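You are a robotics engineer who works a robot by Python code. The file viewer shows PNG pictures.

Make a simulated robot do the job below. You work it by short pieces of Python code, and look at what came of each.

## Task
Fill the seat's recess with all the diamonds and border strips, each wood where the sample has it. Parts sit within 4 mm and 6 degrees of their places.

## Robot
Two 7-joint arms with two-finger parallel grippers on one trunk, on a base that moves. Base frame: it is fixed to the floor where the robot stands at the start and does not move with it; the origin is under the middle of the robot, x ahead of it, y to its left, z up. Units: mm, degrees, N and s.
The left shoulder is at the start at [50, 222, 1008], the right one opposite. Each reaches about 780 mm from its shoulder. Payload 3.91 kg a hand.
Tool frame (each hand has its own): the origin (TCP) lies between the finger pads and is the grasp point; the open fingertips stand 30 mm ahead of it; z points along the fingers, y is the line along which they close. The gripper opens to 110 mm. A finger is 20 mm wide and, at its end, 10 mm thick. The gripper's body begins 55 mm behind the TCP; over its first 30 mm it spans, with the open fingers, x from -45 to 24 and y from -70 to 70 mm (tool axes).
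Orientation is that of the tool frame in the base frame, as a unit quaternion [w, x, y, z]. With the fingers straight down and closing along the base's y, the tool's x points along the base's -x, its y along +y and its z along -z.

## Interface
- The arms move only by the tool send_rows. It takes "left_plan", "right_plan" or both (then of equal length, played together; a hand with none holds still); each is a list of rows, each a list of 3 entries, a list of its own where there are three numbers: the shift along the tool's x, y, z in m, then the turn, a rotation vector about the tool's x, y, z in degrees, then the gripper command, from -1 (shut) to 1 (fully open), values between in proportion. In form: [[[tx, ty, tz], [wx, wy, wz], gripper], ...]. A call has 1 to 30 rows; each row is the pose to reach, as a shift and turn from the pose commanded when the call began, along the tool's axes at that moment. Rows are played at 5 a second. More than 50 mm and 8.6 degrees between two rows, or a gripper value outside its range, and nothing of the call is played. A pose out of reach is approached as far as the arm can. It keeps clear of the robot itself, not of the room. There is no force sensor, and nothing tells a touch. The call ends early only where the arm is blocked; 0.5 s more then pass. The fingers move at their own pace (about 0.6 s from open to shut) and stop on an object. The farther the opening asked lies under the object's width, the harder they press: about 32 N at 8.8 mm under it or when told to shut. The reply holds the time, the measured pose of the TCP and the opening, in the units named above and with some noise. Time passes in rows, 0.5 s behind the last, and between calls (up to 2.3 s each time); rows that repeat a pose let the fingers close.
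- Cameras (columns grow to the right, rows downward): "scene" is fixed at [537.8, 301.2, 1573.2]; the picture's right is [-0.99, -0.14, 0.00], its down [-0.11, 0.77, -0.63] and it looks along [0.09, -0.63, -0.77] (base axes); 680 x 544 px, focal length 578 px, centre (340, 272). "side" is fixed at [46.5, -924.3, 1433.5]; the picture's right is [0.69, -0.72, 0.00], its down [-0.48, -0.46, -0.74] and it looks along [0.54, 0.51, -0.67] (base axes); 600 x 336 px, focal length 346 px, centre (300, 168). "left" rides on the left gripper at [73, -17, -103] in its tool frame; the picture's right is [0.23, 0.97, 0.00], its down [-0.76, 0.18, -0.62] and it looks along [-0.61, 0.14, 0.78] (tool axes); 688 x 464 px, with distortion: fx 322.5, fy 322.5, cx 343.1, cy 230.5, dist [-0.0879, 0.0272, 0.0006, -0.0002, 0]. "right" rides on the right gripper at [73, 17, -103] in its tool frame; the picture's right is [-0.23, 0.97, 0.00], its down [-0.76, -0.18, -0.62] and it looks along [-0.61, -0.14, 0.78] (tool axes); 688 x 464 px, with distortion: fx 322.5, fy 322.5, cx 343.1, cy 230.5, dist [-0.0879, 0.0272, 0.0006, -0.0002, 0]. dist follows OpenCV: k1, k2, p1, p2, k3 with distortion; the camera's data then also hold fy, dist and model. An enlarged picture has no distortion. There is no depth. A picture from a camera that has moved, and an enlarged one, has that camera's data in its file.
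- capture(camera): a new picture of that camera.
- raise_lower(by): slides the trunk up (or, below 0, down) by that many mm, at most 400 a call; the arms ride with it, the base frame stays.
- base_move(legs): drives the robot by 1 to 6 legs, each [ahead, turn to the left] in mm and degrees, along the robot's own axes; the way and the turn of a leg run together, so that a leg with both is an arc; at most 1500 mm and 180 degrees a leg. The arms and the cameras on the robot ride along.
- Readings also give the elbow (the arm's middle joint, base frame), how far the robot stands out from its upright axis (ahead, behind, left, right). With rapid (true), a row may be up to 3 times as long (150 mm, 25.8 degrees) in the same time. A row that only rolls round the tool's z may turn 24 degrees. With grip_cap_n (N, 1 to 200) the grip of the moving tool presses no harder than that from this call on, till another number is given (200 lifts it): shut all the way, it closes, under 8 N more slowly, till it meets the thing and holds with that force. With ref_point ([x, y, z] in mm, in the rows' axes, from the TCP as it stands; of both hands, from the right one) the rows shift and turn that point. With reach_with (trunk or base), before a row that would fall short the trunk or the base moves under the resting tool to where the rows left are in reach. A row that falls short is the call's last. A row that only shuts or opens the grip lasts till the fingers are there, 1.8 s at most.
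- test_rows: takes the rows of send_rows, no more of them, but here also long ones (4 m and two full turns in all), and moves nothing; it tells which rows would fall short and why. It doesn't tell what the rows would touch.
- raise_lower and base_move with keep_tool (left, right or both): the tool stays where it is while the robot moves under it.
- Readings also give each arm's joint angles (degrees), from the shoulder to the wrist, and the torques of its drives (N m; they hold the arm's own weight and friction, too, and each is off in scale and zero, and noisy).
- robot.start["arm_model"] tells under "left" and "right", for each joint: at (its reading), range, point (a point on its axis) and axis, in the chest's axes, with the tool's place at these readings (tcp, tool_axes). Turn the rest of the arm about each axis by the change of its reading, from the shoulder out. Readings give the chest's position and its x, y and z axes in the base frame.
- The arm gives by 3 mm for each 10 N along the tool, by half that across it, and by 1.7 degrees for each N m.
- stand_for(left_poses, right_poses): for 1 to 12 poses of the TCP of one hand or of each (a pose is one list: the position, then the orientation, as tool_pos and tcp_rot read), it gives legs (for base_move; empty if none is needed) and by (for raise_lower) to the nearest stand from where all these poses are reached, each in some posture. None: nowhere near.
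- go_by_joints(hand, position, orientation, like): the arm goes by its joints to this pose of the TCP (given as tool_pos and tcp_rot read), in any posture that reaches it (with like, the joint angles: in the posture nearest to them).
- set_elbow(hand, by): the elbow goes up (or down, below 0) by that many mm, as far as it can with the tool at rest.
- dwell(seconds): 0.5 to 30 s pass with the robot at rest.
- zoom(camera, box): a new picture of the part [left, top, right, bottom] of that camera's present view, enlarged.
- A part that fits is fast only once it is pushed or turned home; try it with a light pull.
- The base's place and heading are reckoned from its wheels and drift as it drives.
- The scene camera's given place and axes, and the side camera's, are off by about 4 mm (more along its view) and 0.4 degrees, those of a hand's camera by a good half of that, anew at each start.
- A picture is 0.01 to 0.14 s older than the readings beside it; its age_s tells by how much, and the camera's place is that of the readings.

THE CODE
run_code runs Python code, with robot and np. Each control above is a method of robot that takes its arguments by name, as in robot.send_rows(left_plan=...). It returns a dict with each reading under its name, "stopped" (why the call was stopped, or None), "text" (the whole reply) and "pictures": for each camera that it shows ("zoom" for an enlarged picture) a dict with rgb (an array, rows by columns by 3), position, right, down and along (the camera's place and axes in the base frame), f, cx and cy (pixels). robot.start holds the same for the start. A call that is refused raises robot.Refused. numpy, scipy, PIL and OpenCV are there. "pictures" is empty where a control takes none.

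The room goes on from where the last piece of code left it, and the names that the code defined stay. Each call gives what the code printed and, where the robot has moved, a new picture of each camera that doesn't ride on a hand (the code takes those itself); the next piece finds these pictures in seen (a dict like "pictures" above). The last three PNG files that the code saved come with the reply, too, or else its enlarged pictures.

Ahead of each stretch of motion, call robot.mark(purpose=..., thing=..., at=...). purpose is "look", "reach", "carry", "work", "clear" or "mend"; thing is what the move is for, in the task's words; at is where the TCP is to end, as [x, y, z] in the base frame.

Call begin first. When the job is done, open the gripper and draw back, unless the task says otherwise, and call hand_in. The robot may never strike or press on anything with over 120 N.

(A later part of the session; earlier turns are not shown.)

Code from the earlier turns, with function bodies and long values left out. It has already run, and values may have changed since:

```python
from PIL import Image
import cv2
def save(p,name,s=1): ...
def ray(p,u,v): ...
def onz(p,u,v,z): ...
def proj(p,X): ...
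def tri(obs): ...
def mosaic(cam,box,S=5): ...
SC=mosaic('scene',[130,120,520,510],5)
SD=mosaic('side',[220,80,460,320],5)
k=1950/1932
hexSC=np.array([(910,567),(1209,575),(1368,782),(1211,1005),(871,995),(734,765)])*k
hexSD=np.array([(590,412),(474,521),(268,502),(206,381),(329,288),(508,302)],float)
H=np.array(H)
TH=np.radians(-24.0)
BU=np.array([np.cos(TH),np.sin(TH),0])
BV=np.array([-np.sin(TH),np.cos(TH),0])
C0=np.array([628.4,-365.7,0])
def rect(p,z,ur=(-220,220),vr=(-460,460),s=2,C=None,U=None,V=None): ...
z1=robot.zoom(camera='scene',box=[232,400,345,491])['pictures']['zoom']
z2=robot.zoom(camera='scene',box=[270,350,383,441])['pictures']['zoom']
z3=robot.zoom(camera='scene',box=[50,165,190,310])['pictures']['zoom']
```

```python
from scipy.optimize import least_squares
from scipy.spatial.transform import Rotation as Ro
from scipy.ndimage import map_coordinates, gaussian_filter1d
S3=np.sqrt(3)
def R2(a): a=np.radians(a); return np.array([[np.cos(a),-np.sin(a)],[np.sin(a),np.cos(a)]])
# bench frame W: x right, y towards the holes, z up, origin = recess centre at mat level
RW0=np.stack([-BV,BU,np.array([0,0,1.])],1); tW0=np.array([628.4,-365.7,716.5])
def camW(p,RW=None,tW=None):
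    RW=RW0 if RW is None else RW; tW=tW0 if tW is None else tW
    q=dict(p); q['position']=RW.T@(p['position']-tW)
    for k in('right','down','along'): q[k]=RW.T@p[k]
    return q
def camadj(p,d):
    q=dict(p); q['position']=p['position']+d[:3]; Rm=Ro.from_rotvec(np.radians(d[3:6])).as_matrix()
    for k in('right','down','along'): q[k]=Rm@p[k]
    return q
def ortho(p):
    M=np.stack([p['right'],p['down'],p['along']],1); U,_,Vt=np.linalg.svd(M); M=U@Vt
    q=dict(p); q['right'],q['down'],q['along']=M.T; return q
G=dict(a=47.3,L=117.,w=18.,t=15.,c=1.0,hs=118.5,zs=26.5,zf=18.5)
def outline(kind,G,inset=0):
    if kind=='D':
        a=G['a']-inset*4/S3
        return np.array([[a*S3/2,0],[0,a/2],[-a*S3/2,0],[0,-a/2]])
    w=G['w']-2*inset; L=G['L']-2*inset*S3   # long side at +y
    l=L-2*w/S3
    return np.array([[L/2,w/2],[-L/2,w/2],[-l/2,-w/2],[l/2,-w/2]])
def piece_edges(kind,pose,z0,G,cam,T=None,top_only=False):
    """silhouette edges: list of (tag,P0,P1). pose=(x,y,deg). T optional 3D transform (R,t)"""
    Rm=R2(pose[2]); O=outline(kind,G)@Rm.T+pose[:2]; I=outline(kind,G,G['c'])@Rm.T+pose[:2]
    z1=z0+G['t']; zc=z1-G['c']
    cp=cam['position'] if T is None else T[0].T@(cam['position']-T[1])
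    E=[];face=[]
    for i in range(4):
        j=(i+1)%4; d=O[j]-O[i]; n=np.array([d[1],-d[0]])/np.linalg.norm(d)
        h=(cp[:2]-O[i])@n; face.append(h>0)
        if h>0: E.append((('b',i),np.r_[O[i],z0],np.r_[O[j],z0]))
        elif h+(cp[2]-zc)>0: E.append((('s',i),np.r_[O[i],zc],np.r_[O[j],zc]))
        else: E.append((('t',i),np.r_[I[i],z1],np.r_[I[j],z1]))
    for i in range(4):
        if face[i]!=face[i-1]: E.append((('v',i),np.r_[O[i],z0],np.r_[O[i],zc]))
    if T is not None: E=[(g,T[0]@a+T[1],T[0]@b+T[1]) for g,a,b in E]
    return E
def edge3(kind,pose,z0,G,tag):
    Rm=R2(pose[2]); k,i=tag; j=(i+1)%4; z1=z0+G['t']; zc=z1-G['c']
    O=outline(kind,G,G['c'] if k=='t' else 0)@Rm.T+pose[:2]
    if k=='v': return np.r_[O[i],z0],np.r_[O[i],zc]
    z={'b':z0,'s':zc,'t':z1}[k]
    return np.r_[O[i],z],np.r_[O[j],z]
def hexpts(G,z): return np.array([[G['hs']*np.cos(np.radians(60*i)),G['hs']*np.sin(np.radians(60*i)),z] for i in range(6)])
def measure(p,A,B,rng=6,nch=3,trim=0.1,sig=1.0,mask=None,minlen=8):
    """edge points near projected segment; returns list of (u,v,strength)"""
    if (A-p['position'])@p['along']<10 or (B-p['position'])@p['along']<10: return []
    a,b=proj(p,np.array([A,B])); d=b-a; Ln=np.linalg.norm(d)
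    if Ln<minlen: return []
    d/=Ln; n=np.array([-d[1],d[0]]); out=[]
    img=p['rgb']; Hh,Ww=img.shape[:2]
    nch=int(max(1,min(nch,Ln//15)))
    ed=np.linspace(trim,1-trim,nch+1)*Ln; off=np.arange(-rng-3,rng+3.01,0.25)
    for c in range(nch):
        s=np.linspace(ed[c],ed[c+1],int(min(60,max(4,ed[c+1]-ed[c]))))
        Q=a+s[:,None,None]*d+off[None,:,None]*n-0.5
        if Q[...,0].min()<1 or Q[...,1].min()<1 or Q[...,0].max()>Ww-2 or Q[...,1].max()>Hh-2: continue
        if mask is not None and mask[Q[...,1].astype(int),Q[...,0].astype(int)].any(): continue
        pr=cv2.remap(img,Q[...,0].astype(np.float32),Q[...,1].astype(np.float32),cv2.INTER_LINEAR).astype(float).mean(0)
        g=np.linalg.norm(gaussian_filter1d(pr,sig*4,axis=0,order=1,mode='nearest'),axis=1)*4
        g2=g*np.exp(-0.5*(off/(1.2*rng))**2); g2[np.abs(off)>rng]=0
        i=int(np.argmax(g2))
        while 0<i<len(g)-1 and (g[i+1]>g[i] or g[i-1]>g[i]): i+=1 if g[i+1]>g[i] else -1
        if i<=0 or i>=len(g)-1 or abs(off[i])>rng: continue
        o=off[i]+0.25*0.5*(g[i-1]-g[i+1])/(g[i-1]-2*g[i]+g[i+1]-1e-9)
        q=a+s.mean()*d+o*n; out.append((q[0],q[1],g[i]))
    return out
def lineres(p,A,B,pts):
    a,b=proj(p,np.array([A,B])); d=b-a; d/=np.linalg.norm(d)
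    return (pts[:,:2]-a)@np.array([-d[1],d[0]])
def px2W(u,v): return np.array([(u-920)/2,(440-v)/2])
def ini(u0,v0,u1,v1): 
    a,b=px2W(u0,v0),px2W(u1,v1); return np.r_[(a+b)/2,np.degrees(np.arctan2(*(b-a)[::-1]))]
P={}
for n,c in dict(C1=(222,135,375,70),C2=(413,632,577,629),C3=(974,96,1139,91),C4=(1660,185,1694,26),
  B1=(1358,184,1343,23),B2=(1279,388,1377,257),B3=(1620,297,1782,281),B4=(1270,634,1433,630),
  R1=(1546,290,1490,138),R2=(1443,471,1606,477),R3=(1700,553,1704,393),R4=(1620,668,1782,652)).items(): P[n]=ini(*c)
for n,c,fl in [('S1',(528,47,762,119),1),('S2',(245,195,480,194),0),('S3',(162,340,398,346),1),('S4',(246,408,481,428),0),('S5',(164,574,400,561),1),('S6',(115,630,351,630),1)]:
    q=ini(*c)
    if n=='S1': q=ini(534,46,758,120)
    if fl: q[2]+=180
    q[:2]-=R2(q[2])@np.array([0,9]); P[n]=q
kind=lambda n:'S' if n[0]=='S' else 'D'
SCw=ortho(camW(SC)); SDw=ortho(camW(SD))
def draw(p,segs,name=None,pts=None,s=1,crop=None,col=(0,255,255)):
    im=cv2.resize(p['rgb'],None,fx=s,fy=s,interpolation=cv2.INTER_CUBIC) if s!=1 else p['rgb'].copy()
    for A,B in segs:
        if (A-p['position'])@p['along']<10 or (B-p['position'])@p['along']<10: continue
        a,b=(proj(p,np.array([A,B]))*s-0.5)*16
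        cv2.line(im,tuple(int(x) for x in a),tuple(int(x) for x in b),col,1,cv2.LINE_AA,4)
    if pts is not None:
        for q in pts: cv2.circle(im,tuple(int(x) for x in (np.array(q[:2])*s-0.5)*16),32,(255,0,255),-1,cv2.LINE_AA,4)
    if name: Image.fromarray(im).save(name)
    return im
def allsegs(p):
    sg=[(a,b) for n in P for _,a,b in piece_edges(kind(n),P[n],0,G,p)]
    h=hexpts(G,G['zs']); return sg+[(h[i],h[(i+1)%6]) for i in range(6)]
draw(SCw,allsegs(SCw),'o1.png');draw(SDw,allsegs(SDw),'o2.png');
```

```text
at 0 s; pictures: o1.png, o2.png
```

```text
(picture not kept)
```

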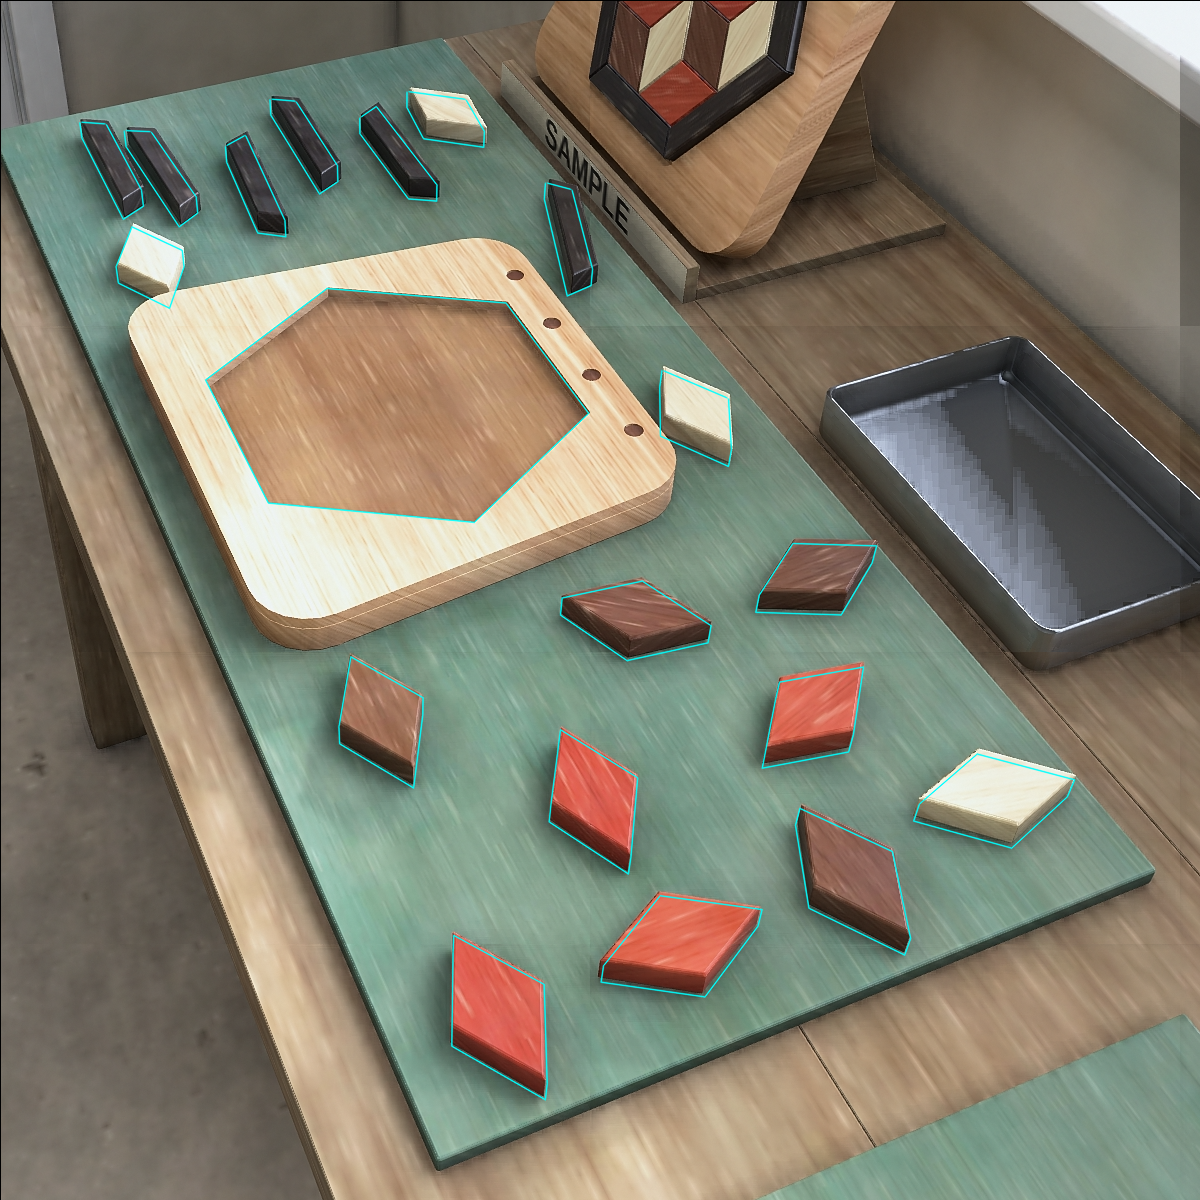

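```python
names=list(P); gk=['a','L','w','t','hs','zs','zf']
dSC=np.zeros(6); dSD=np.zeros(6); gl=np.zeros(6)
# W fixed to the seat; cameras free (common motion 'gl' is absorbed in their offsets)
def hexedges(G,cam):
    E=[];ht=hexpts(G,G['zs']);hf=hexpts(G,G['zf'])
    for i in range(6):
        j=(i+1)%6; E.append((('H',i),ht[i],ht[j]))
        m=(ht[i]+ht[j])/2; nin=-m[:2]/np.linalg.norm(m[:2]); v=cam['position']-m
        if v[:2]@nin>0.45*v[2]: E.append((('F',i),hf[i],hf[j]))
    return E
def hexedge3(G,tag):
    h=hexpts(G,G['zs'] if tag[0]=='H' else G['zf']); return h[tag[1]],h[(tag[1]+1)%6]
def BA(rng):
    global dSC,dSD
    cams=[camadj(SCw,dSC),camadj(SDw,dSD)]; obs=[]
    for ci,c in enumerate(cams):
        for n in names:
            for tag,a,b in piece_edges(kind(n),P[n],0,G,c):
                m=np.array(measure(c,a,b,rng=rng,trim=0.15))
                if len(m): obs.append((ci,n,tag,m))
        for tag,a,b in hexedges(G,c):
            m=np.array(measure(c,a,b,rng=min(rng,3),nch=8,trim=0.05))
            if len(m): obs.append((ci,None,tag,m))
    x0=np.r_[dSC,dSD,[G[k] for k in gk],np.concatenate([P[n] for n in names])]
    def f(x):
        cs=[camadj(SCw,x[:6]),camadj(SDw,x[6:12])]; g=dict(G); g.update(zip(gk,x[12:12+len(gk)]))
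        pp=dict(zip(names,x[12+len(gk):].reshape(-1,3))); r=[]
        for ci,n,tag,m in obs:
            a,b=hexedge3(g,tag) if n is None else edge3(kind(n),pp[n],0,g,tag)
            r.append(lineres(cs[ci],a,b,m)/0.4)
        r+= [x[:3]/4,x[3:6]/0.4,x[6:9]/4,x[9:12]/0.4]
        return np.concatenate(r)
    s=least_squares(f,x0,loss='soft_l1',max_nfev=12)
    x=s.x; dSC,dSD=x[:6],x[6:12]; G.update(zip(gk,x[12:12+len(gk)])); P.update(zip(names,x[12+len(gk):].reshape(-1,3)))
    r=f(x)*0.4; print(len(r),np.median(np.abs(r)).round(3),{k:round(float(v),2) for k,v in G.items()},dSC.round(2),dSD.round(2))
    return obs
G['t']=14; 
dSC[2]=-1.5; dSD[2]=-1.5; G['zs']=25;G['zf']=17
for rng in (6,4,2.5): obs=BA(rng)
SCa,SDa=camadj(SCw,dSC),camadj(SDw,dSD)
for n in names: print(n,P[n].round(2))
import collections
st=collections.defaultdict(list)
for ci,n,tag,m in obs:
    a,b=hexedge3(G,tag) if n is None else edge3(kind(n),P[n],0,G,tag)
    st[(ci,n[0] if n else '-',tag[0])]+=list(lineres([SCa,SDa][ci],a,b,m))
for k in sorted(st): print(k,len(st[k]),np.mean(st[k]).round(2),np.std(st[k]).round(2))
```

```text
617 0.671 {'a': 47.26, 'L': 117.1, 'w': 18.25, 't': 14.84, 'c': 1.0, 'hs': 118.89, 'zs': 24.5, 'zf': 16.89} [-0.2   0.   -1.38  0.03  0.02 -0.03] [ 0.12  0.12 -1.43  0.03 -0.08  0.1 ]
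619 0.222 {'a': 46.98, 'L': 117.54, 'w': 18.52, 't': 15.73, 'c': 1.0, 'hs': 118.96, 'zs': 24.76, 'zf': 17.03} [-0.74  1.09  0.21 -0.03  0.03 -0.07] [ 0.63  3.55 -1.01 -0.22  0.    0.11]
618 0.156 {'a': 47.05, 'L': 117.62, 'w': 18.76, 't': 15.74, 'c': 1.0, 'hs': 118.96, 'zs': 24.82, 'zf': 17.07} [-0.62  1.78  1.05 -0.11  0.04 -0.03] [ 1.32  5.15 -1.1  -0.29  0.04  0.16]
C1 [-310.63  169.3    22.6 ]
C2 [-212.96  -95.06    1.3 ]
C3 [ 68.05 173.2    2.93]
C4 [377.25 167.45  77.6 ]
B1 [214.66 168.51  95.52]
B2 [204.01  58.25  53.53]
B3 [390.11  75.63   4.55]
B4 [215.51 -95.97   1.21]
R1 [298.08 113.23 110.65]
R2 [302.48 -16.97  -2.6 ]
R3 [390.27 -17.05  87.55]
R4 [ 390.29 -109.83    5.42]
S1 [-133.02  188.37  162.09]
S2 [-2.7950e+02  1.1364e+02  4.0000e-02]
S3 [-319.21   57.77  178.6 ]
S4 [-279.47    1.93   -4.64]
S5 [-319.34  -53.98  182.75]
S6 [-343.39  -86.01  180.16]
(0, '-', 'F') 23 0.02 0.8
(0, '-', 'H') 48 -0.01 0.08
(0, 'B', 'b') 22 0.0 0.29
(0, 'B', 's') 21 -0.33 0.79
(0, 'B', 't') 3 0.28 0.04
(0, 'B', 'v') 8 -0.1 0.44
(0, 'C', 'b') 24 -0.17 0.98
(0, 'C', 's') 21 -0.16 0.45
(0, 'C', 't') 3 0.47 0.04
(0, 'C', 'v') 8 -0.19 0.78
(0, 'R', 'b') 24 0.16 0.25
(0, 'R', 's') 18 -0.05 0.43
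(0, 'R', 't') 6 0.47 0.05
(0, 'R', 'v') 8 0.14 0.34
(0, 'S', 'b') 27 -0.17 0.27
(0, 'S', 's') 42 -0.56 1.0
(0, 'S', 'v') 12 -0.15 0.5
(1, '-', 'F') 22 -0.08 0.53
(1, '-', 'H') 48 0.0 0.09
(1, 'B', 'b') 23 -0.12 0.59
(1, 'B', 's') 23 -0.28 0.6
(1, 'B', 'v') 8 0.02 0.52
(1, 'C', 'b') 20 -0.25 0.66
(1, 'C', 's') 16 -0.12 0.33
(1, 'C', 't') 6 0.22 0.12
(1, 'C', 'v') 6 0.58 0.92
(1, 'R', 'b') 21 -0.37 0.57
(1, 'R', 's') 27 -0.22 0.35
(1, 'R', 'v') 8 -0.36 0.34
(1, 'S', 'b') 24 0.15 0.17
(1, 'S', 's') 18 -0.04 0.54
(1, 'S', 't') 6 -0.08 0.12
(1, 'S', 'v') 12 0.24 0.44
at 0 s; pictures: none, as the robot has not moved
```

```python
def W2B(X): return RW0@np.asarray(X,float)+tW0
def quat(Rm):
    q=Ro.from_matrix(Rm).as_quat(); return [q[3],q[0],q[1],q[2]]
def Rq(q): return Ro.from_quat([q[1],q[2],q[3],q[0]]).as_matrix()
def RtoolW(phi):
    # phi: direction (deg, W) the hand "faces" (= -tool x); 90 = towards the holes
    f=np.array([np.cos(np.radians(phi)),np.sin(np.radians(phi)),0]); z=np.array([0,0,-1.]); x=-f
    return np.stack([x,np.cross(z,x),z],1)
def poseB(x,y,z,phi): return list(W2B([x,y,z]))+quat(RW0@RtoolW(phi))
Lp=[poseB(-310,169,40,90),poseB(-343,-86,40,90),poseB(0,93,60,180),poseB(80,46,60,120),poseB(80,-46,60,60),poseB(-133,188,40,160)]
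Rp=[poseB(377,167,40,90),poseB(390,-110,40,90),poseB(0,42,60,90),poseB(-72,0,60,120),poseB(-36,62,60,60),poseB(68,173,40,120)]
r=robot.stand_for(left_poses=Lp,right_poses=Rp); print(r['text'])
z=robot.zoom(camera='side',box=[0,170,260,336])['pictures']['zoom']; save(z,'z1.png',2)
z=robot.zoom(camera='scene',box=[440,300,680,544])['pictures']['zoom']; save(z,'z2.png',1.5)
print(RW0.T@(np.zeros(3)-tW0))
```

```text
legs: None
by: None
[ -78.49026735 -722.81555596 -716.5       ]
at 0 s; pictures: scene, side, z1.png, z2.png
```

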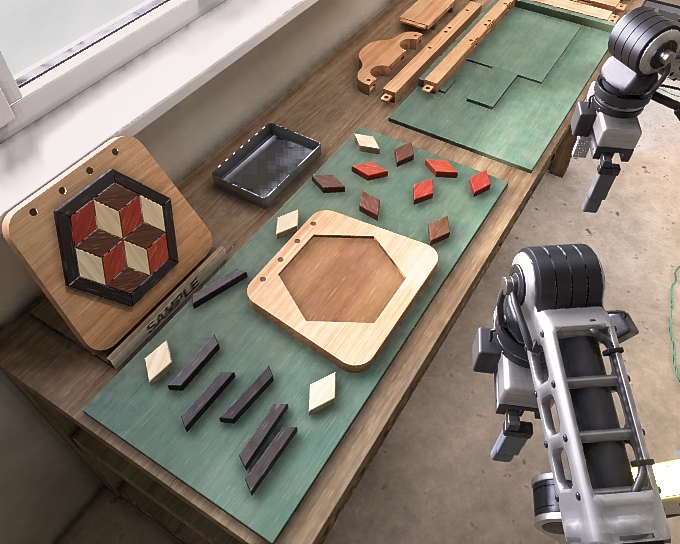

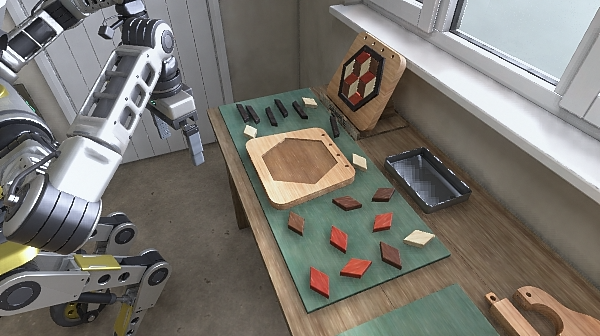

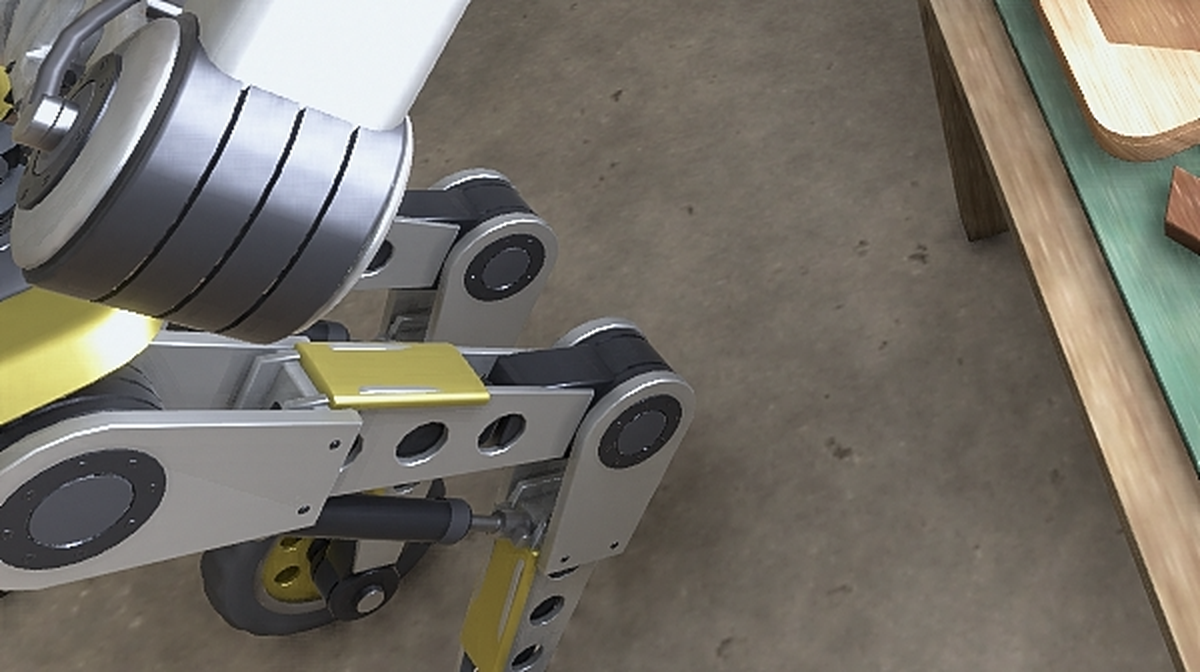

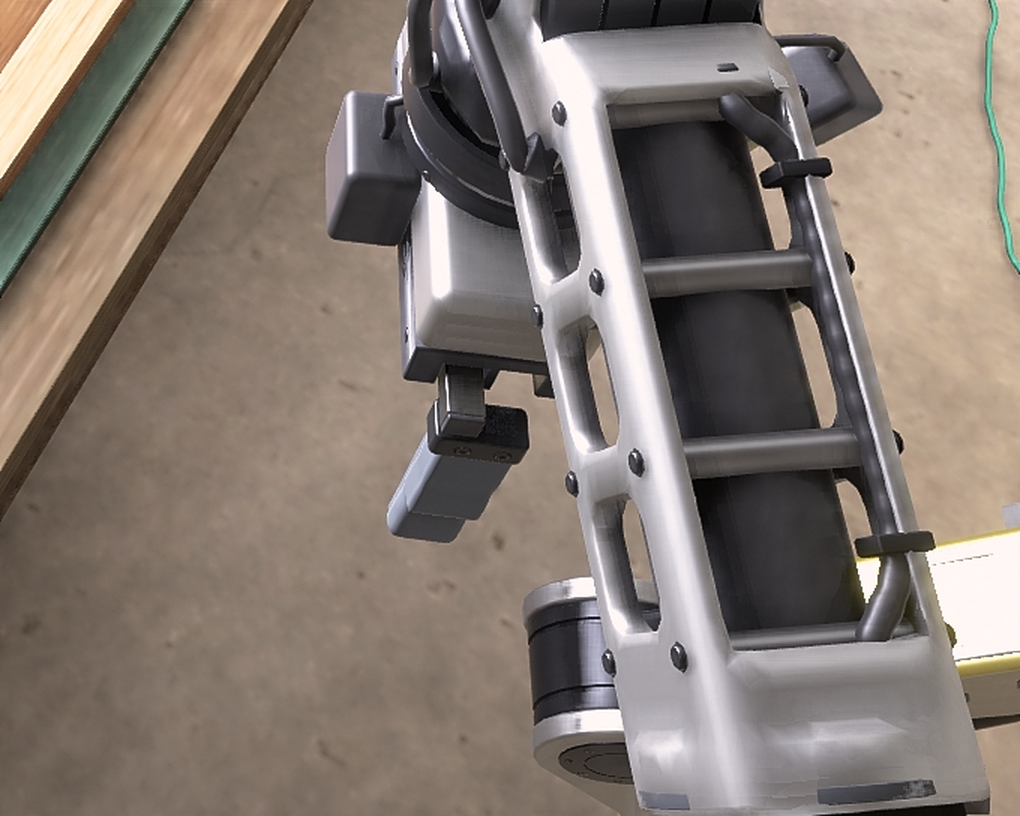

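```python
zs_=robot.zoom(camera='side',box=[0,170,260,336])['pictures']['zoom']
zc_=robot.zoom(camera='scene',box=[440,300,680,544])['pictures']['zoom']
print(tri([(zs_,505/2,225/2),(zc_,585/1.5,665/1.5)]))
# right knee assuming symmetric y
for uv in [(642,428),(692,410),(600,322)]:
    d=ray(zs_,uv[0]/2,uv[1]/2)
    for y in (-140,-170,-200): t=(y-zs_['position'][1])/d[1]; print(uv,(zs_['position']+t*d).round())
print('leg foot',RW0.T@(onz(zs_,985/2,238/2,0)-tW0))
print('bench edge',onz(SCa,1010*k,1930*k,-7),onz(SCa,1930*k,430*k,-7))
AM=robot.start['arm_model']
def fk(h,q):
    m=AM[h]; Rm=np.eye(3); t=np.zeros(3); pts=[];axs=[]
    for i in range(7):
        p=np.array(m['point'][i]); a=np.array(m['axis'][i]); a=a/np.linalg.norm(a)
        pts.append(Rm@p+t); axs.append(Rm@a)
        Ri=Ro.from_rotvec(a*np.radians(q[i]-m['at'][i])).as_matrix()
        t=Rm@(p-Ri@p)+t; Rm=Rm@Ri
    return Rm@np.array(m['tcp'])+t, Rm@np.array(m['tool_axes']).T, np.array(pts),np.array(axs)
for h in AM:
    p,Rm,pts,axs=fk(h,AM[h]['at']); print(h,np.linalg.norm(pts[3]-pts[1]),np.linalg.norm(pts[5]-pts[3]),np.linalg.norm(pts[5]-pts[1]))
    q=list(AM[h]['at']); q[3]=2; print(np.linalg.norm(fk(h,q)[2][5]-pts[1]))
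zl=robot.zoom(camera='left',box=[0,0,420,283])['pictures']['zoom']; save(zl,'z1.png',1.5)
zr=robot.zoom(camera='right',box=[200,0,688,329])['pictures']['zoom']; save(zr,'z2.png',1.5)
zq=robot.zoom(camera='scene',box=[0,300,305,544])['pictures']['zoom']; save(zq,'z3.png',1.5)
```

```text
(array([195.94150251, -64.13296568, 567.52201629]), [33.904580389006, 33.90458038900602])
(642, 428) [ 171. -140.  371.]
(642, 428) [ 166. -170.  412.]
(642, 428) [ 162. -200.  452.]
(692, 410) [ 213. -140.  350.]
(692, 410) [ 206. -170.  391.]
(692, 410) [ 200. -200.  433.]
(600, 322) [ 179. -140.  516.]
(600, 322) [ 174. -170.  551.]
(600, 322) [ 169. -200.  586.]
leg foot [-401.93465194 -148.44737971 -716.5       ]
Traceback (most recent call last):
  File "code10", line 10, in <module>
    print('bench edge',onz(SCa,1010*k,1930*k,-7),onz(SCa,1930*k,430*k,-7))
                       ~~~^^^^^^^^^^^^^^^^^^^^^^
  File "code3", line 12, in onz
    d=ray(p,u,v); t=(z-p['position'][2])/d[...,2]
  File "code3", line 3, in ray
    u=np.asarray(u,float); v=np.asarray(v,float)
ValueError: could not convert string to float: 'S'
at 0 s; pictures: 038_zoom.png, 039_zoom.png
```

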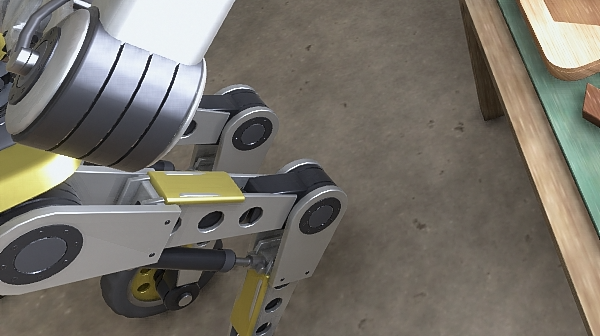

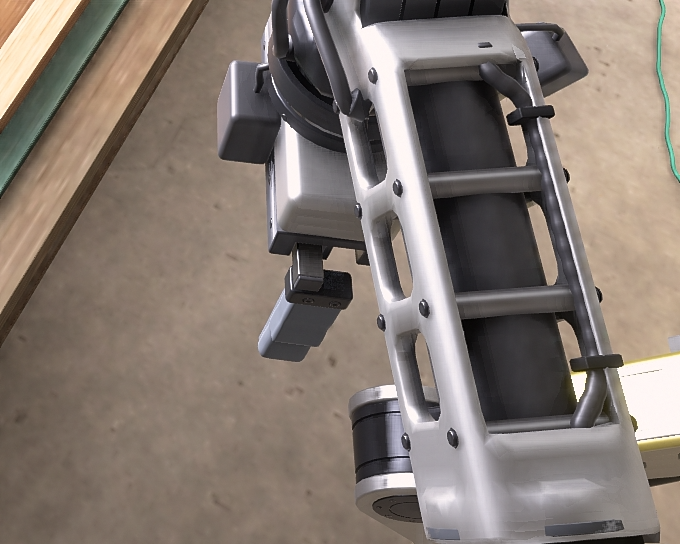

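```python
KK=1950/1932
print('bench edge',onz(SCa,1010*KK,1930*KK,-7),onz(SCa,1930*KK,430*KK,-7))
AM=robot.start['arm_model']
def fk(h,q):
    m=AM[h]; Rm=np.eye(3); t=np.zeros(3); pts=[];axs=[]
    for i in range(7):
        p=np.array(m['point'][i]); a=np.array(m['axis'][i]); a=a/np.linalg.norm(a)
        pts.append(Rm@p+t); axs.append(Rm@a)
        Ri=cv2.Rodrigues(a*np.radians(q[i]-m['at'][i]))[0]
        t=Rm@(p-Ri@p)+t; Rm=Rm@Ri
    return Rm@np.array(m['tcp'])+t, Rm@np.array(m['tool_axes']).T, np.array(pts),np.array(axs)
for h in AM:
    p,Rm,pts,axs=fk(h,AM[h]['at']); print(h,np.linalg.norm(pts[3]-pts[1]),np.linalg.norm(pts[5]-pts[3]),np.linalg.norm(pts[5]-pts[1]))
    for e in (2,20,30,40):
        q=list(AM[h]['at']); q[3]=e; print(e,np.linalg.norm(fk(h,q)[2][5]-pts[1]))
zl=robot.zoom(camera='left',box=[0,0,420,283])['pictures']['zoom']; save(zl,'z1.png',1.5)
zr=robot.zoom(camera='right',box=[200,0,688,329])['pictures']['zoom']; save(zr,'z2.png',1.5)
zq=robot.zoom(camera='side',box=[0,0,300,336])['pictures']['zoom']; save(zq,'z3.png',2.5)
```

```text
bench edge [-353.17343412 -205.75593698   -7.        ] [ 383.71092903 -207.1664328    -7.        ]
left 298.26511696810945 288.6884306653109 466.73218230587014
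2 586.1988554712408
20 583.6378095842542
30 575.9883731490058
40 563.9565785734021
right 298.26085898085927 288.6631427806467 346.59170503634385
2 586.1654773149438
20 583.6164715204744
30 575.9739781551305
40 563.9492417460289
at 0 s; pictures: z1.png, z2.png, z3.png
```

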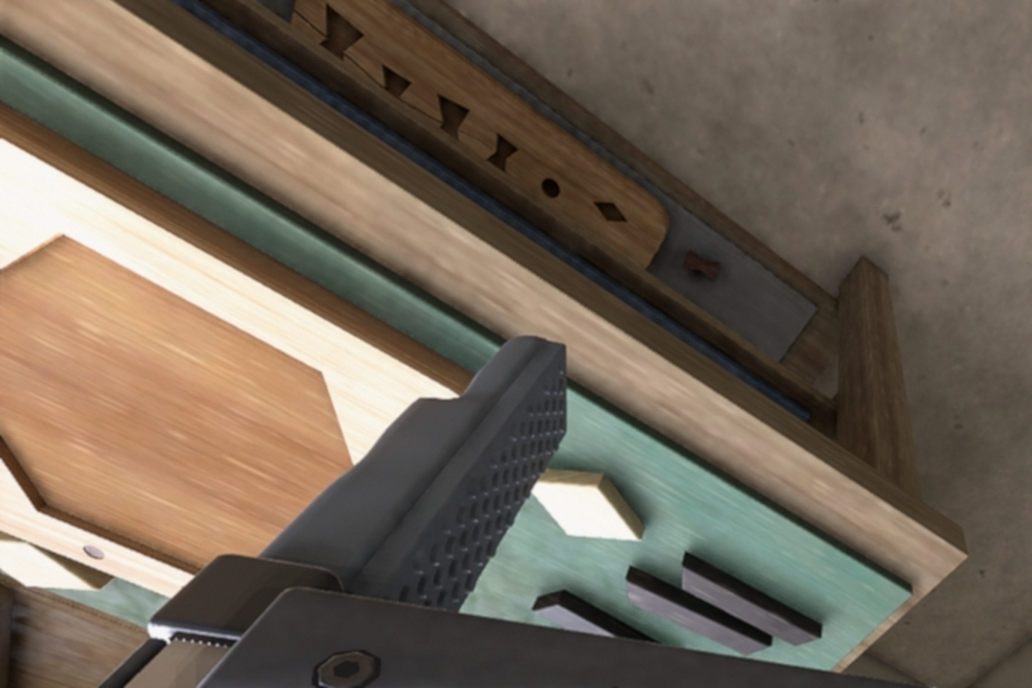

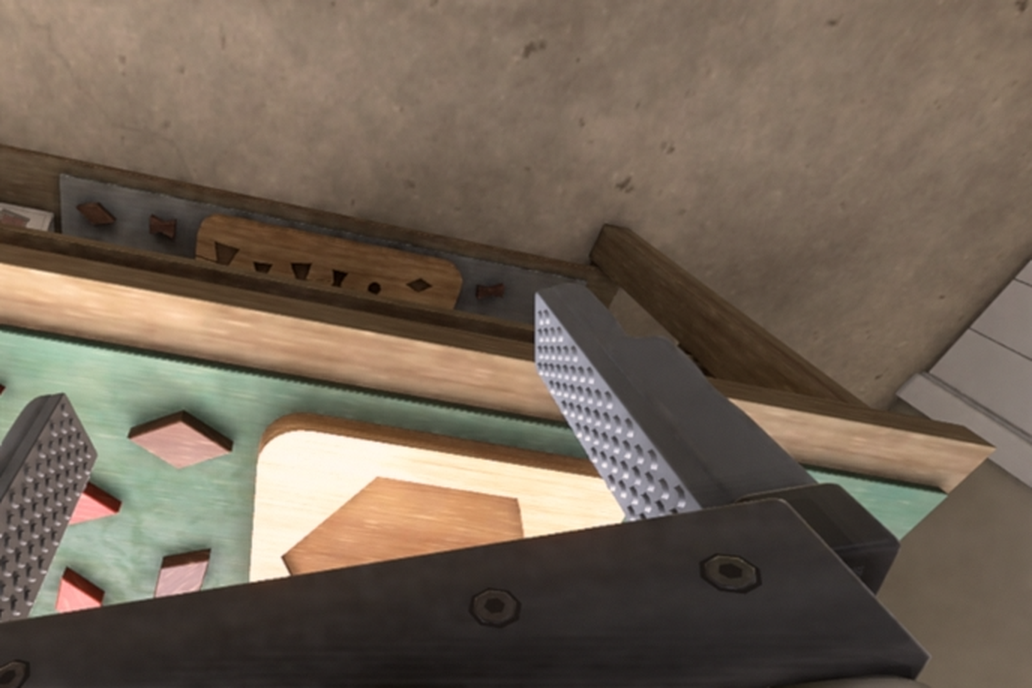

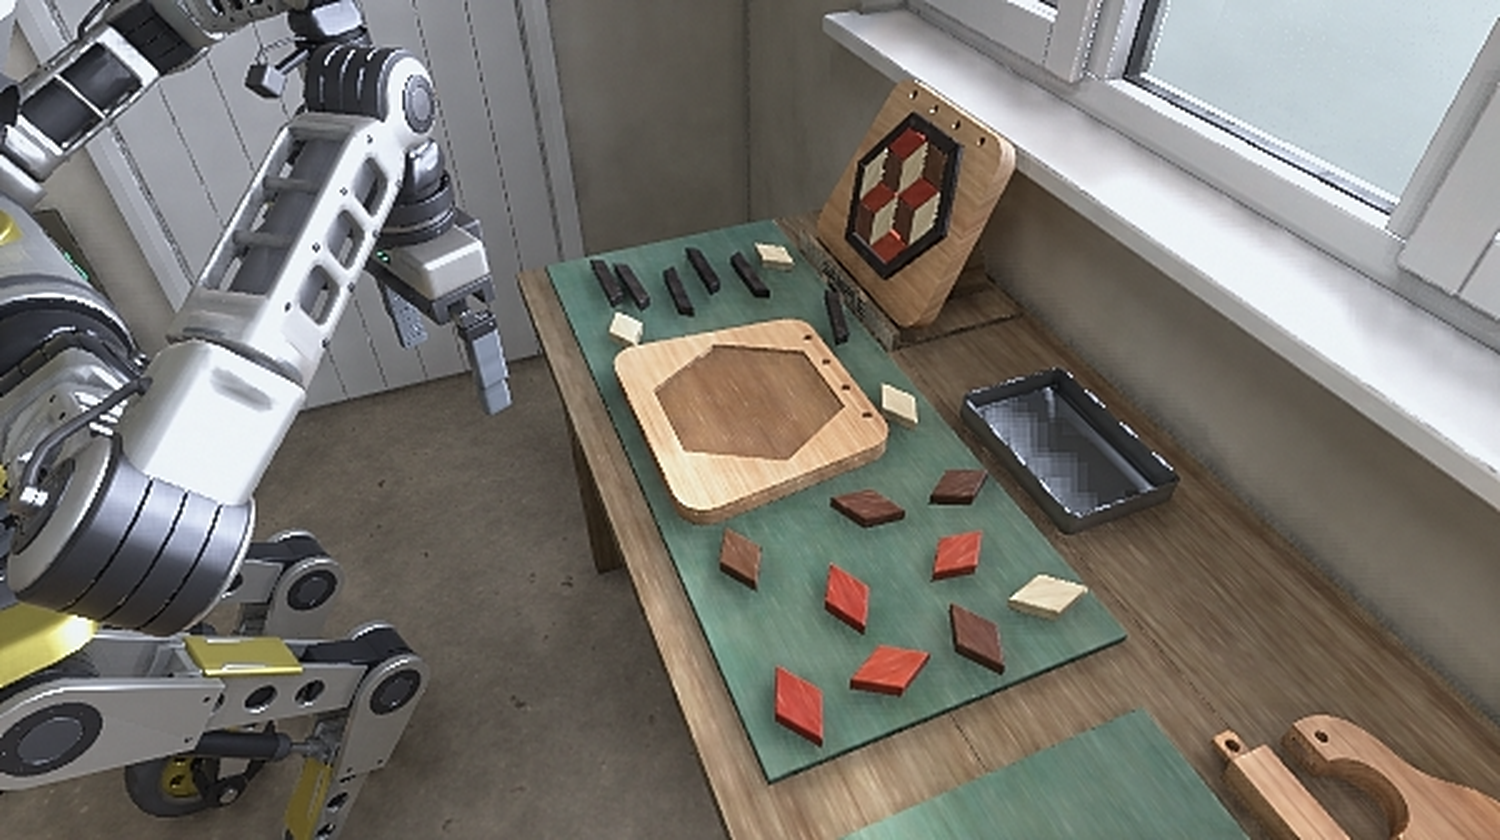

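```python
print('leg foot',RW0.T@(onz(zl,865/1.5,256/1.5,0)-tW0),RW0.T@(onz(zl,887/1.5,277/1.5,0)-tW0),RW0.T@(onz(zr,607/1.5,225/1.5,0)-tW0))
def meanread(n=8):
    rs=[robot.capture(camera='side') for i in range(n)]
    return rs
r=robot.zoom(camera='left',box=[130,115,280,216]); print(r.keys()); print(r['text'])
a1=r['pictures']['zoom']
a2=robot.zoom(camera='left',box=[400,170,550,271])['pictures']['zoom']
a3=robot.zoom(camera='right',box=[130,170,280,271])['pictures']['zoom']
a4=robot.zoom(camera='right',box=[410,115,560,216])['pictures']['zoom']
print({k:v for k,v in a1.items() if k!='rgb'})
print({k:v for k,v in a2.items() if k!='rgb'})
def toolcam(h,p):
    s=-1 if h=='left' else 1
    return p
ims=[]
for a,h,sy in ((a1,'left',-1),(a2,'left',1),(a3,'right',-1),(a4,'right',1)):
    tp=np.array(robot.start[h+'_tool_pos']); Rt=Rq(robot.start[h+'_tcp_rot'])
    pts=[tp+Rt@np.array(v) for v in [(10,sy*55,-10),(10,sy*55,30),(-10,sy*55,30),(-10,sy*55,-10)]]
    sg=[(pts[i],pts[i+1]) for i in range(3)]+[(pts[1],tp+Rt@np.array((10,sy*65,30)))]
    ims.append(draw(a,sg))
Image.fromarray(np.vstack([np.hstack(ims[:2]),np.hstack(ims[2:])])).save('f.png')
```

```text
leg foot [-402.79599244 -177.26303279 -716.5       ] [-447.63692973 -173.55589384 -716.5       ] [-409.69879387 -169.93294778 -716.5       ]
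dict_keys(['stopped', 'text', '4.31 times; it has an f, cx and cy of its own', 'pictures'])
4.31 times; it has an f, cx and cy of its own
{'position': array([ 329.6,  -29.9, 1117.5]), 'right': array([-0.2286,  0.9736, -0.0013]), 'down': array([0.7616, 0.1797, 0.6226]), 'along': array([ 0.6064,  0.1413, -0.7825]), 'f': 1390.1, 'cx': 960.7, 'cy': 521.2, 'age_s': 0.02}
{'position': array([ 329.6,  -29.9, 1117.5]), 'right': array([-0.2286,  0.9736, -0.0013]), 'down': array([0.7616, 0.1797, 0.6226]), 'along': array([ 0.6064,  0.1413, -0.7825]), 'f': 1407.1, 'cx': -249.2, 'cy': 275.2, 'age_s': 0.02}
at 0 s; pictures: f.png
```

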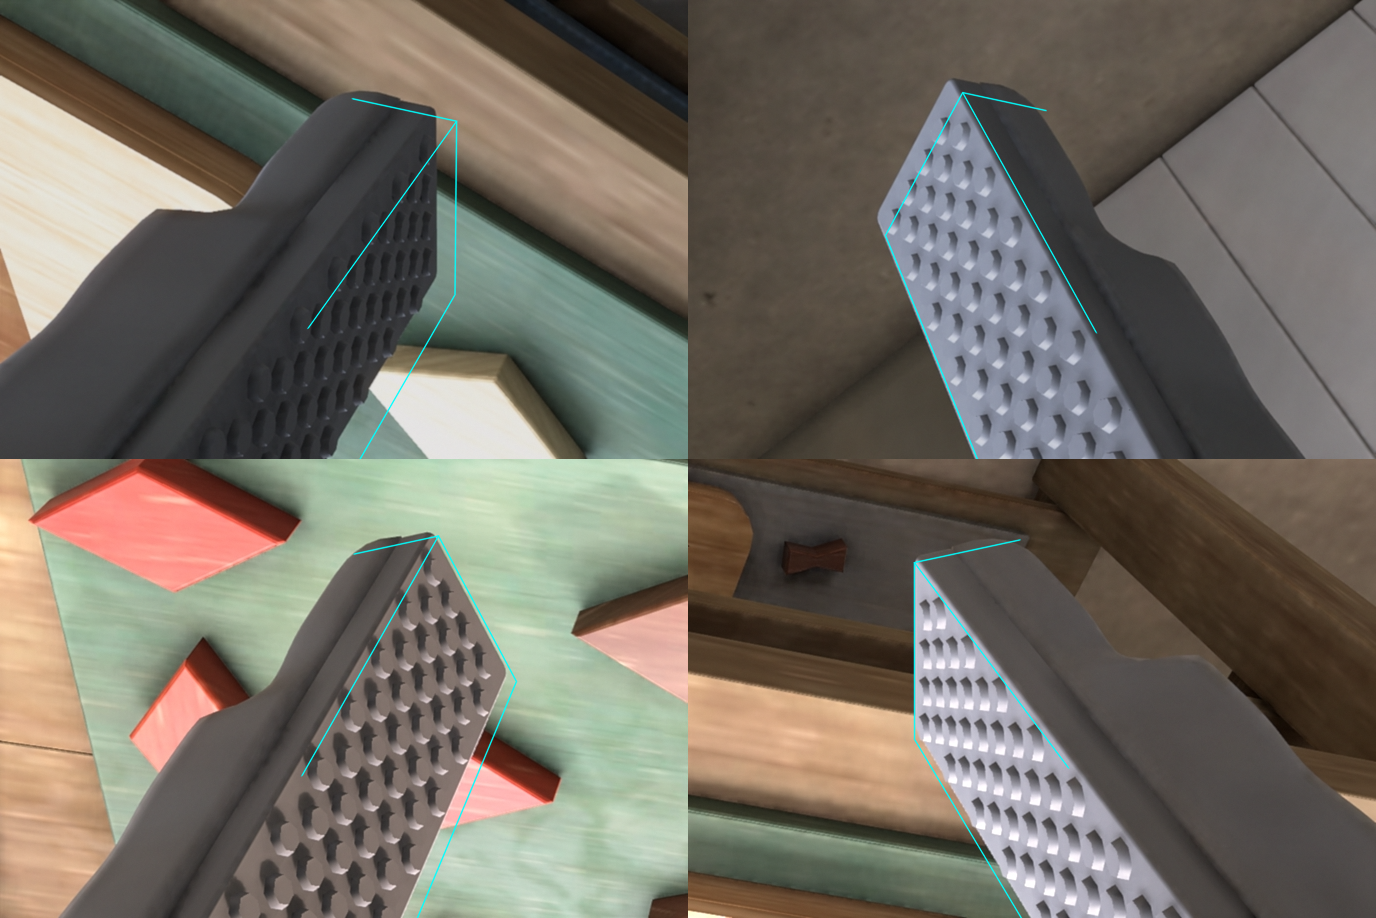

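```python
s=least_squares(lambda x: np.r_[proj(zs_,[x[0],x[1],x[2]])-np.array([505,267])/2, proj(zc_,[x[0],-x[1],x[2]])-np.array([612,763])/1.5],[170,80,400]); print(s.x,s.fun)
kx,ky,kz=s.x
d=ray(zs_,642/2,428/2); t=(kz-zs_['position'][2])/d[2]; print(zs_['position']+t*d)
yo=(zs_['position']+t*d)[1]
for uv in [(692,410),(695,420),(680,385)]:
    d=ray(zs_,uv[0]/2,uv[1]/2); t=(yo-zs_['position'][1])/d[1]; X=zs_['position']+t*d; print(X, np.hypot(X[0]-kx,X[2]-kz))
zlw=camW(zl)
for uv in [(835,295),(835,400),(835,440),(700,315),(700,203)]:
    d=ray(zlw,uv[0]/1.5,uv[1]/1.5); t=(-170-zlw['position'][1])/d[1]; print(uv,(zlw['position']+t*d+[0,0,716]).round())
def ik(h,p,Rt,q0,iters=200):
    lo,hi=np.array(AM[h]['range']).T; q=np.array(q0,float)
    for i in range(iters):
        pp,Rm,pts,axs=fk(h,q)
        e=np.r_[p-pp,200*cv2.Rodrigues(Rt@Rm.T)[0].ravel()]
        if np.linalg.norm(e)<0.05: break
        J=np.vstack([np.cross(axs,pp-pts).T,200*axs.T])
        if np.linalg.norm(e)>40: e*=40/np.linalg.norm(e)
        dq=J.T@np.linalg.solve(J@J.T+25*np.eye(6),e)
        q=np.clip(q+np.degrees(dq),lo+1,hi-1)
    return q,np.linalg.norm(e)
def chestpose(x0,D,Xw,phi,zc=1007.6):
    Rc=np.array([[0,1,0],[-1,0,0],[0,0,1.]])  # W->chest
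    return Rc@(np.array(Xw,float)-[x0,-D,zc-716.5]),Rc@RtoolW(phi)
for D in (405,415,425):
  print(D)
  for n,h in [('C1','left'),('S1','left'),('S2','left'),('C3','right'),('C4','right'),('B1','right')]:
    sh=np.array([20+(-222 if h=='left' else 222),-D+50,1007.6-716.5])
    print(n,np.linalg.norm(np.r_[P[n][:2],11+220]-sh).round(),end='; ')
  print()
```

```text
[165.96952074  81.78765609 394.08801116] [-0.31328611 -0.05874107 -0.13788298  0.09443654]
[ 168.53440027 -156.95519653  394.08801116]
[ 208.98140433 -156.95519653  373.37123644] 47.74103983662467
[ 207.836754   -156.95519653  358.99420831] 54.63003038266876
[ 208.60919333 -156.95519653  412.00042993] 46.24928566864885
(835, 295) [-356. -170.  237.]
(835, 400) [-359. -170.  512.]
(835, 440) [-359. -170.  585.]
(700, 315) [-222. -170.  528.]
(700, 203) [-176. -170.  272.]
405
C1 539.0; S1 551.0; S2 479.0; C3 559.0; C4 543.0; B1 528.0; 
415
C1 549.0; S1 561.0; S2 489.0; C3 569.0; C4 553.0; B1 538.0; 
425
C1 558.0; S1 571.0; S2 498.0; C3 578.0; C4 562.0; B1 548.0;
at 0 s; pictures: none, as the robot has not moved
```

```python
b0=RW0.T@(np.zeros(3)-tW0); goal=np.array([0.,-402.])
dv=goal-b0[:2]; chord=np.degrees(np.arctan2(dv[1],dv[0])); h0=114.0
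hs_=2*chord-90; arc=90-hs_; Ln=np.linalg.norm(dv)*np.radians(arc/2)/np.sin(np.radians(arc/2))
legs=[[0,round(hs_-h0,1)],[round(Ln,1),round(arc,1)]]; print(legs)
robot.mark(purpose='reach',thing='border strips and diamonds on the bench',at=[float(v) for v in W2B([11,2,298.5])])
r=robot.base_move(legs=legs); print(r['text'])
```

```text
[[0, np.float64(-51.5)], [np.float64(333.5), np.float64(27.5)]]
time_s: 9.1
left_tool_pos: [606.6, -376.5, 1013.5]
left_tcp_rot: [0.0, 0.215, 0.977, -0.001]
left_finger_gap: 109.8
left_joint angles: [110.7, 9.6, -78.9, 82.4, 109.1, -106.4, 77.6]
left_joint torques: [11.47, 1.84, 4.24, -2.18, 0.02, -0.13, 0.02]
left_elbow: [643.7, -103.8, 1117.9]
right_tool_pos: [330.7, -657.5, 1030.4]
right_tcp_rot: [0.0, 0.215, 0.977, 0.0]
right_finger_gap: 110.0
right_joint angles: [18.7, 106.9, 15.9, 115.5, -58.1, 112.6, -148.4]
right_joint torques: [3.43, 8.77, 3.25, -2.51, -0.09, 0.06, 0.02]
right_elbow: [68.9, -672.3, 1103.0]
trunk travel left (down, up): [-250.0, 232.0]
robot x, y, heading: [245.4, -195.3, -25.0]
stands out: [449.0, 293.0, 315.0, 575.0]
chest position: [244.2, -195.3, 1008.2]
chest axes: [[0.9074, -0.4204, 0.0], [0.4204, 0.9074, 0.0], [0.0, 0.0, 1.0]]
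stopped in leg 2: the robot was blocked (the scanner: something stands in the base's way); the commanded pose is now the measured one
at 9 s; pictures: scene, side
```

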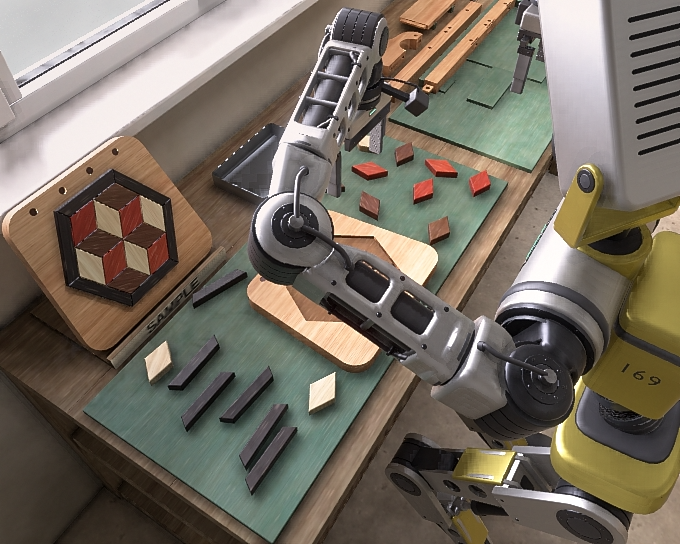

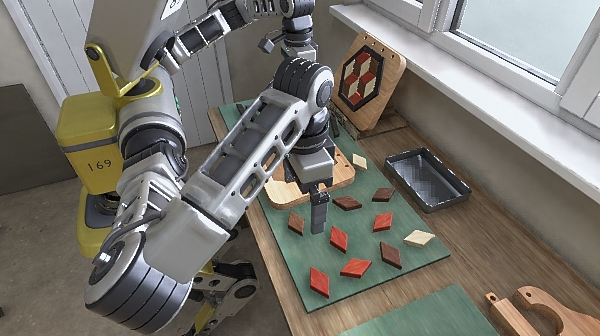

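```python
import time
last=r
def hmosaic(cam,S=4,box=(120,40,570,310)):
    t0=time.time()
    f0,cx0,cy0=322.5,343.1,230.5
    w,h=688/S,464/S
    x0,y0,x1,y1=box
    nx=int(np.ceil((x1-x0-w)/(w*0.88)))+1; ny=int(np.ceil((y1-y0-h)/(h*0.88)))+1
    Wd,Hd=int((x1-x0)*S),int((y1-y0)*S)
    Pm=dict(f=f0*S,cx=(cx0-x0)*S,cy=(cy0-y0)*S); acc=np.zeros((Hd,Wd,3),np.float32); wt=np.zeros((Hd,Wd),np.float32)
    yy,xx=np.mgrid[0:464,0:688]; wm=(np.minimum(np.minimum(xx,687-xx),np.minimum(yy,463-yy))-1).clip(0,40).astype(np.float32)
    poss=[]
    for y in np.linspace(y0,max(y0,y1-h),max(ny,1)):
        for x in np.linspace(x0,max(x0,x1-w),max(nx,1)):
            z=robot.zoom(camera=cam,box=[float(x),float(y),float(x+w),float(y+h)])['pictures']['zoom']
            s=Pm['f']/z['f']
            M=np.array([[s,0,Pm['cx']-s*z['cx']+0.5*s-0.5],[0,s,Pm['cy']-s*z['cy']+0.5*s-0.5]])
            m=cv2.warpAffine(wm,M,(Wd,Hd))
            acc+=cv2.warpAffine(z['rgb'],M,(Wd,Hd),flags=cv2.INTER_CUBIC).astype(np.float32)*m[...,None]; wt+=m
            poss.append(z['position'])
    Pm['rgb']=(acc/np.maximum(wt,1e-6)[...,None]).clip(0,255).astype(np.uint8)
    for k_ in('position','right','down','along'): Pm[k_]=z[k_]
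    Pm['n']=len(poss); Pm['dt']=time.time()-t0; Pm['spread']=np.ptp(poss,axis=0); Pm['age']=z['age_s']
    return ortho(Pm)
HL=hmosaic('left',3,(60,0,640,330)); HR=hmosaic('right',3,(60,0,640,330))
print(HL['n'],HL['dt'],HL['spread'])
HLw,HRw=camW(HL),camW(HR)
draw(HLw,allsegs(HLw),'o1.png');draw(HRw,allsegs(HRw),'o2.png');
```

```text
9 10.988541603088379 [0. 0. 0.]
at 9 s; pictures: o1.png, o2.png
```

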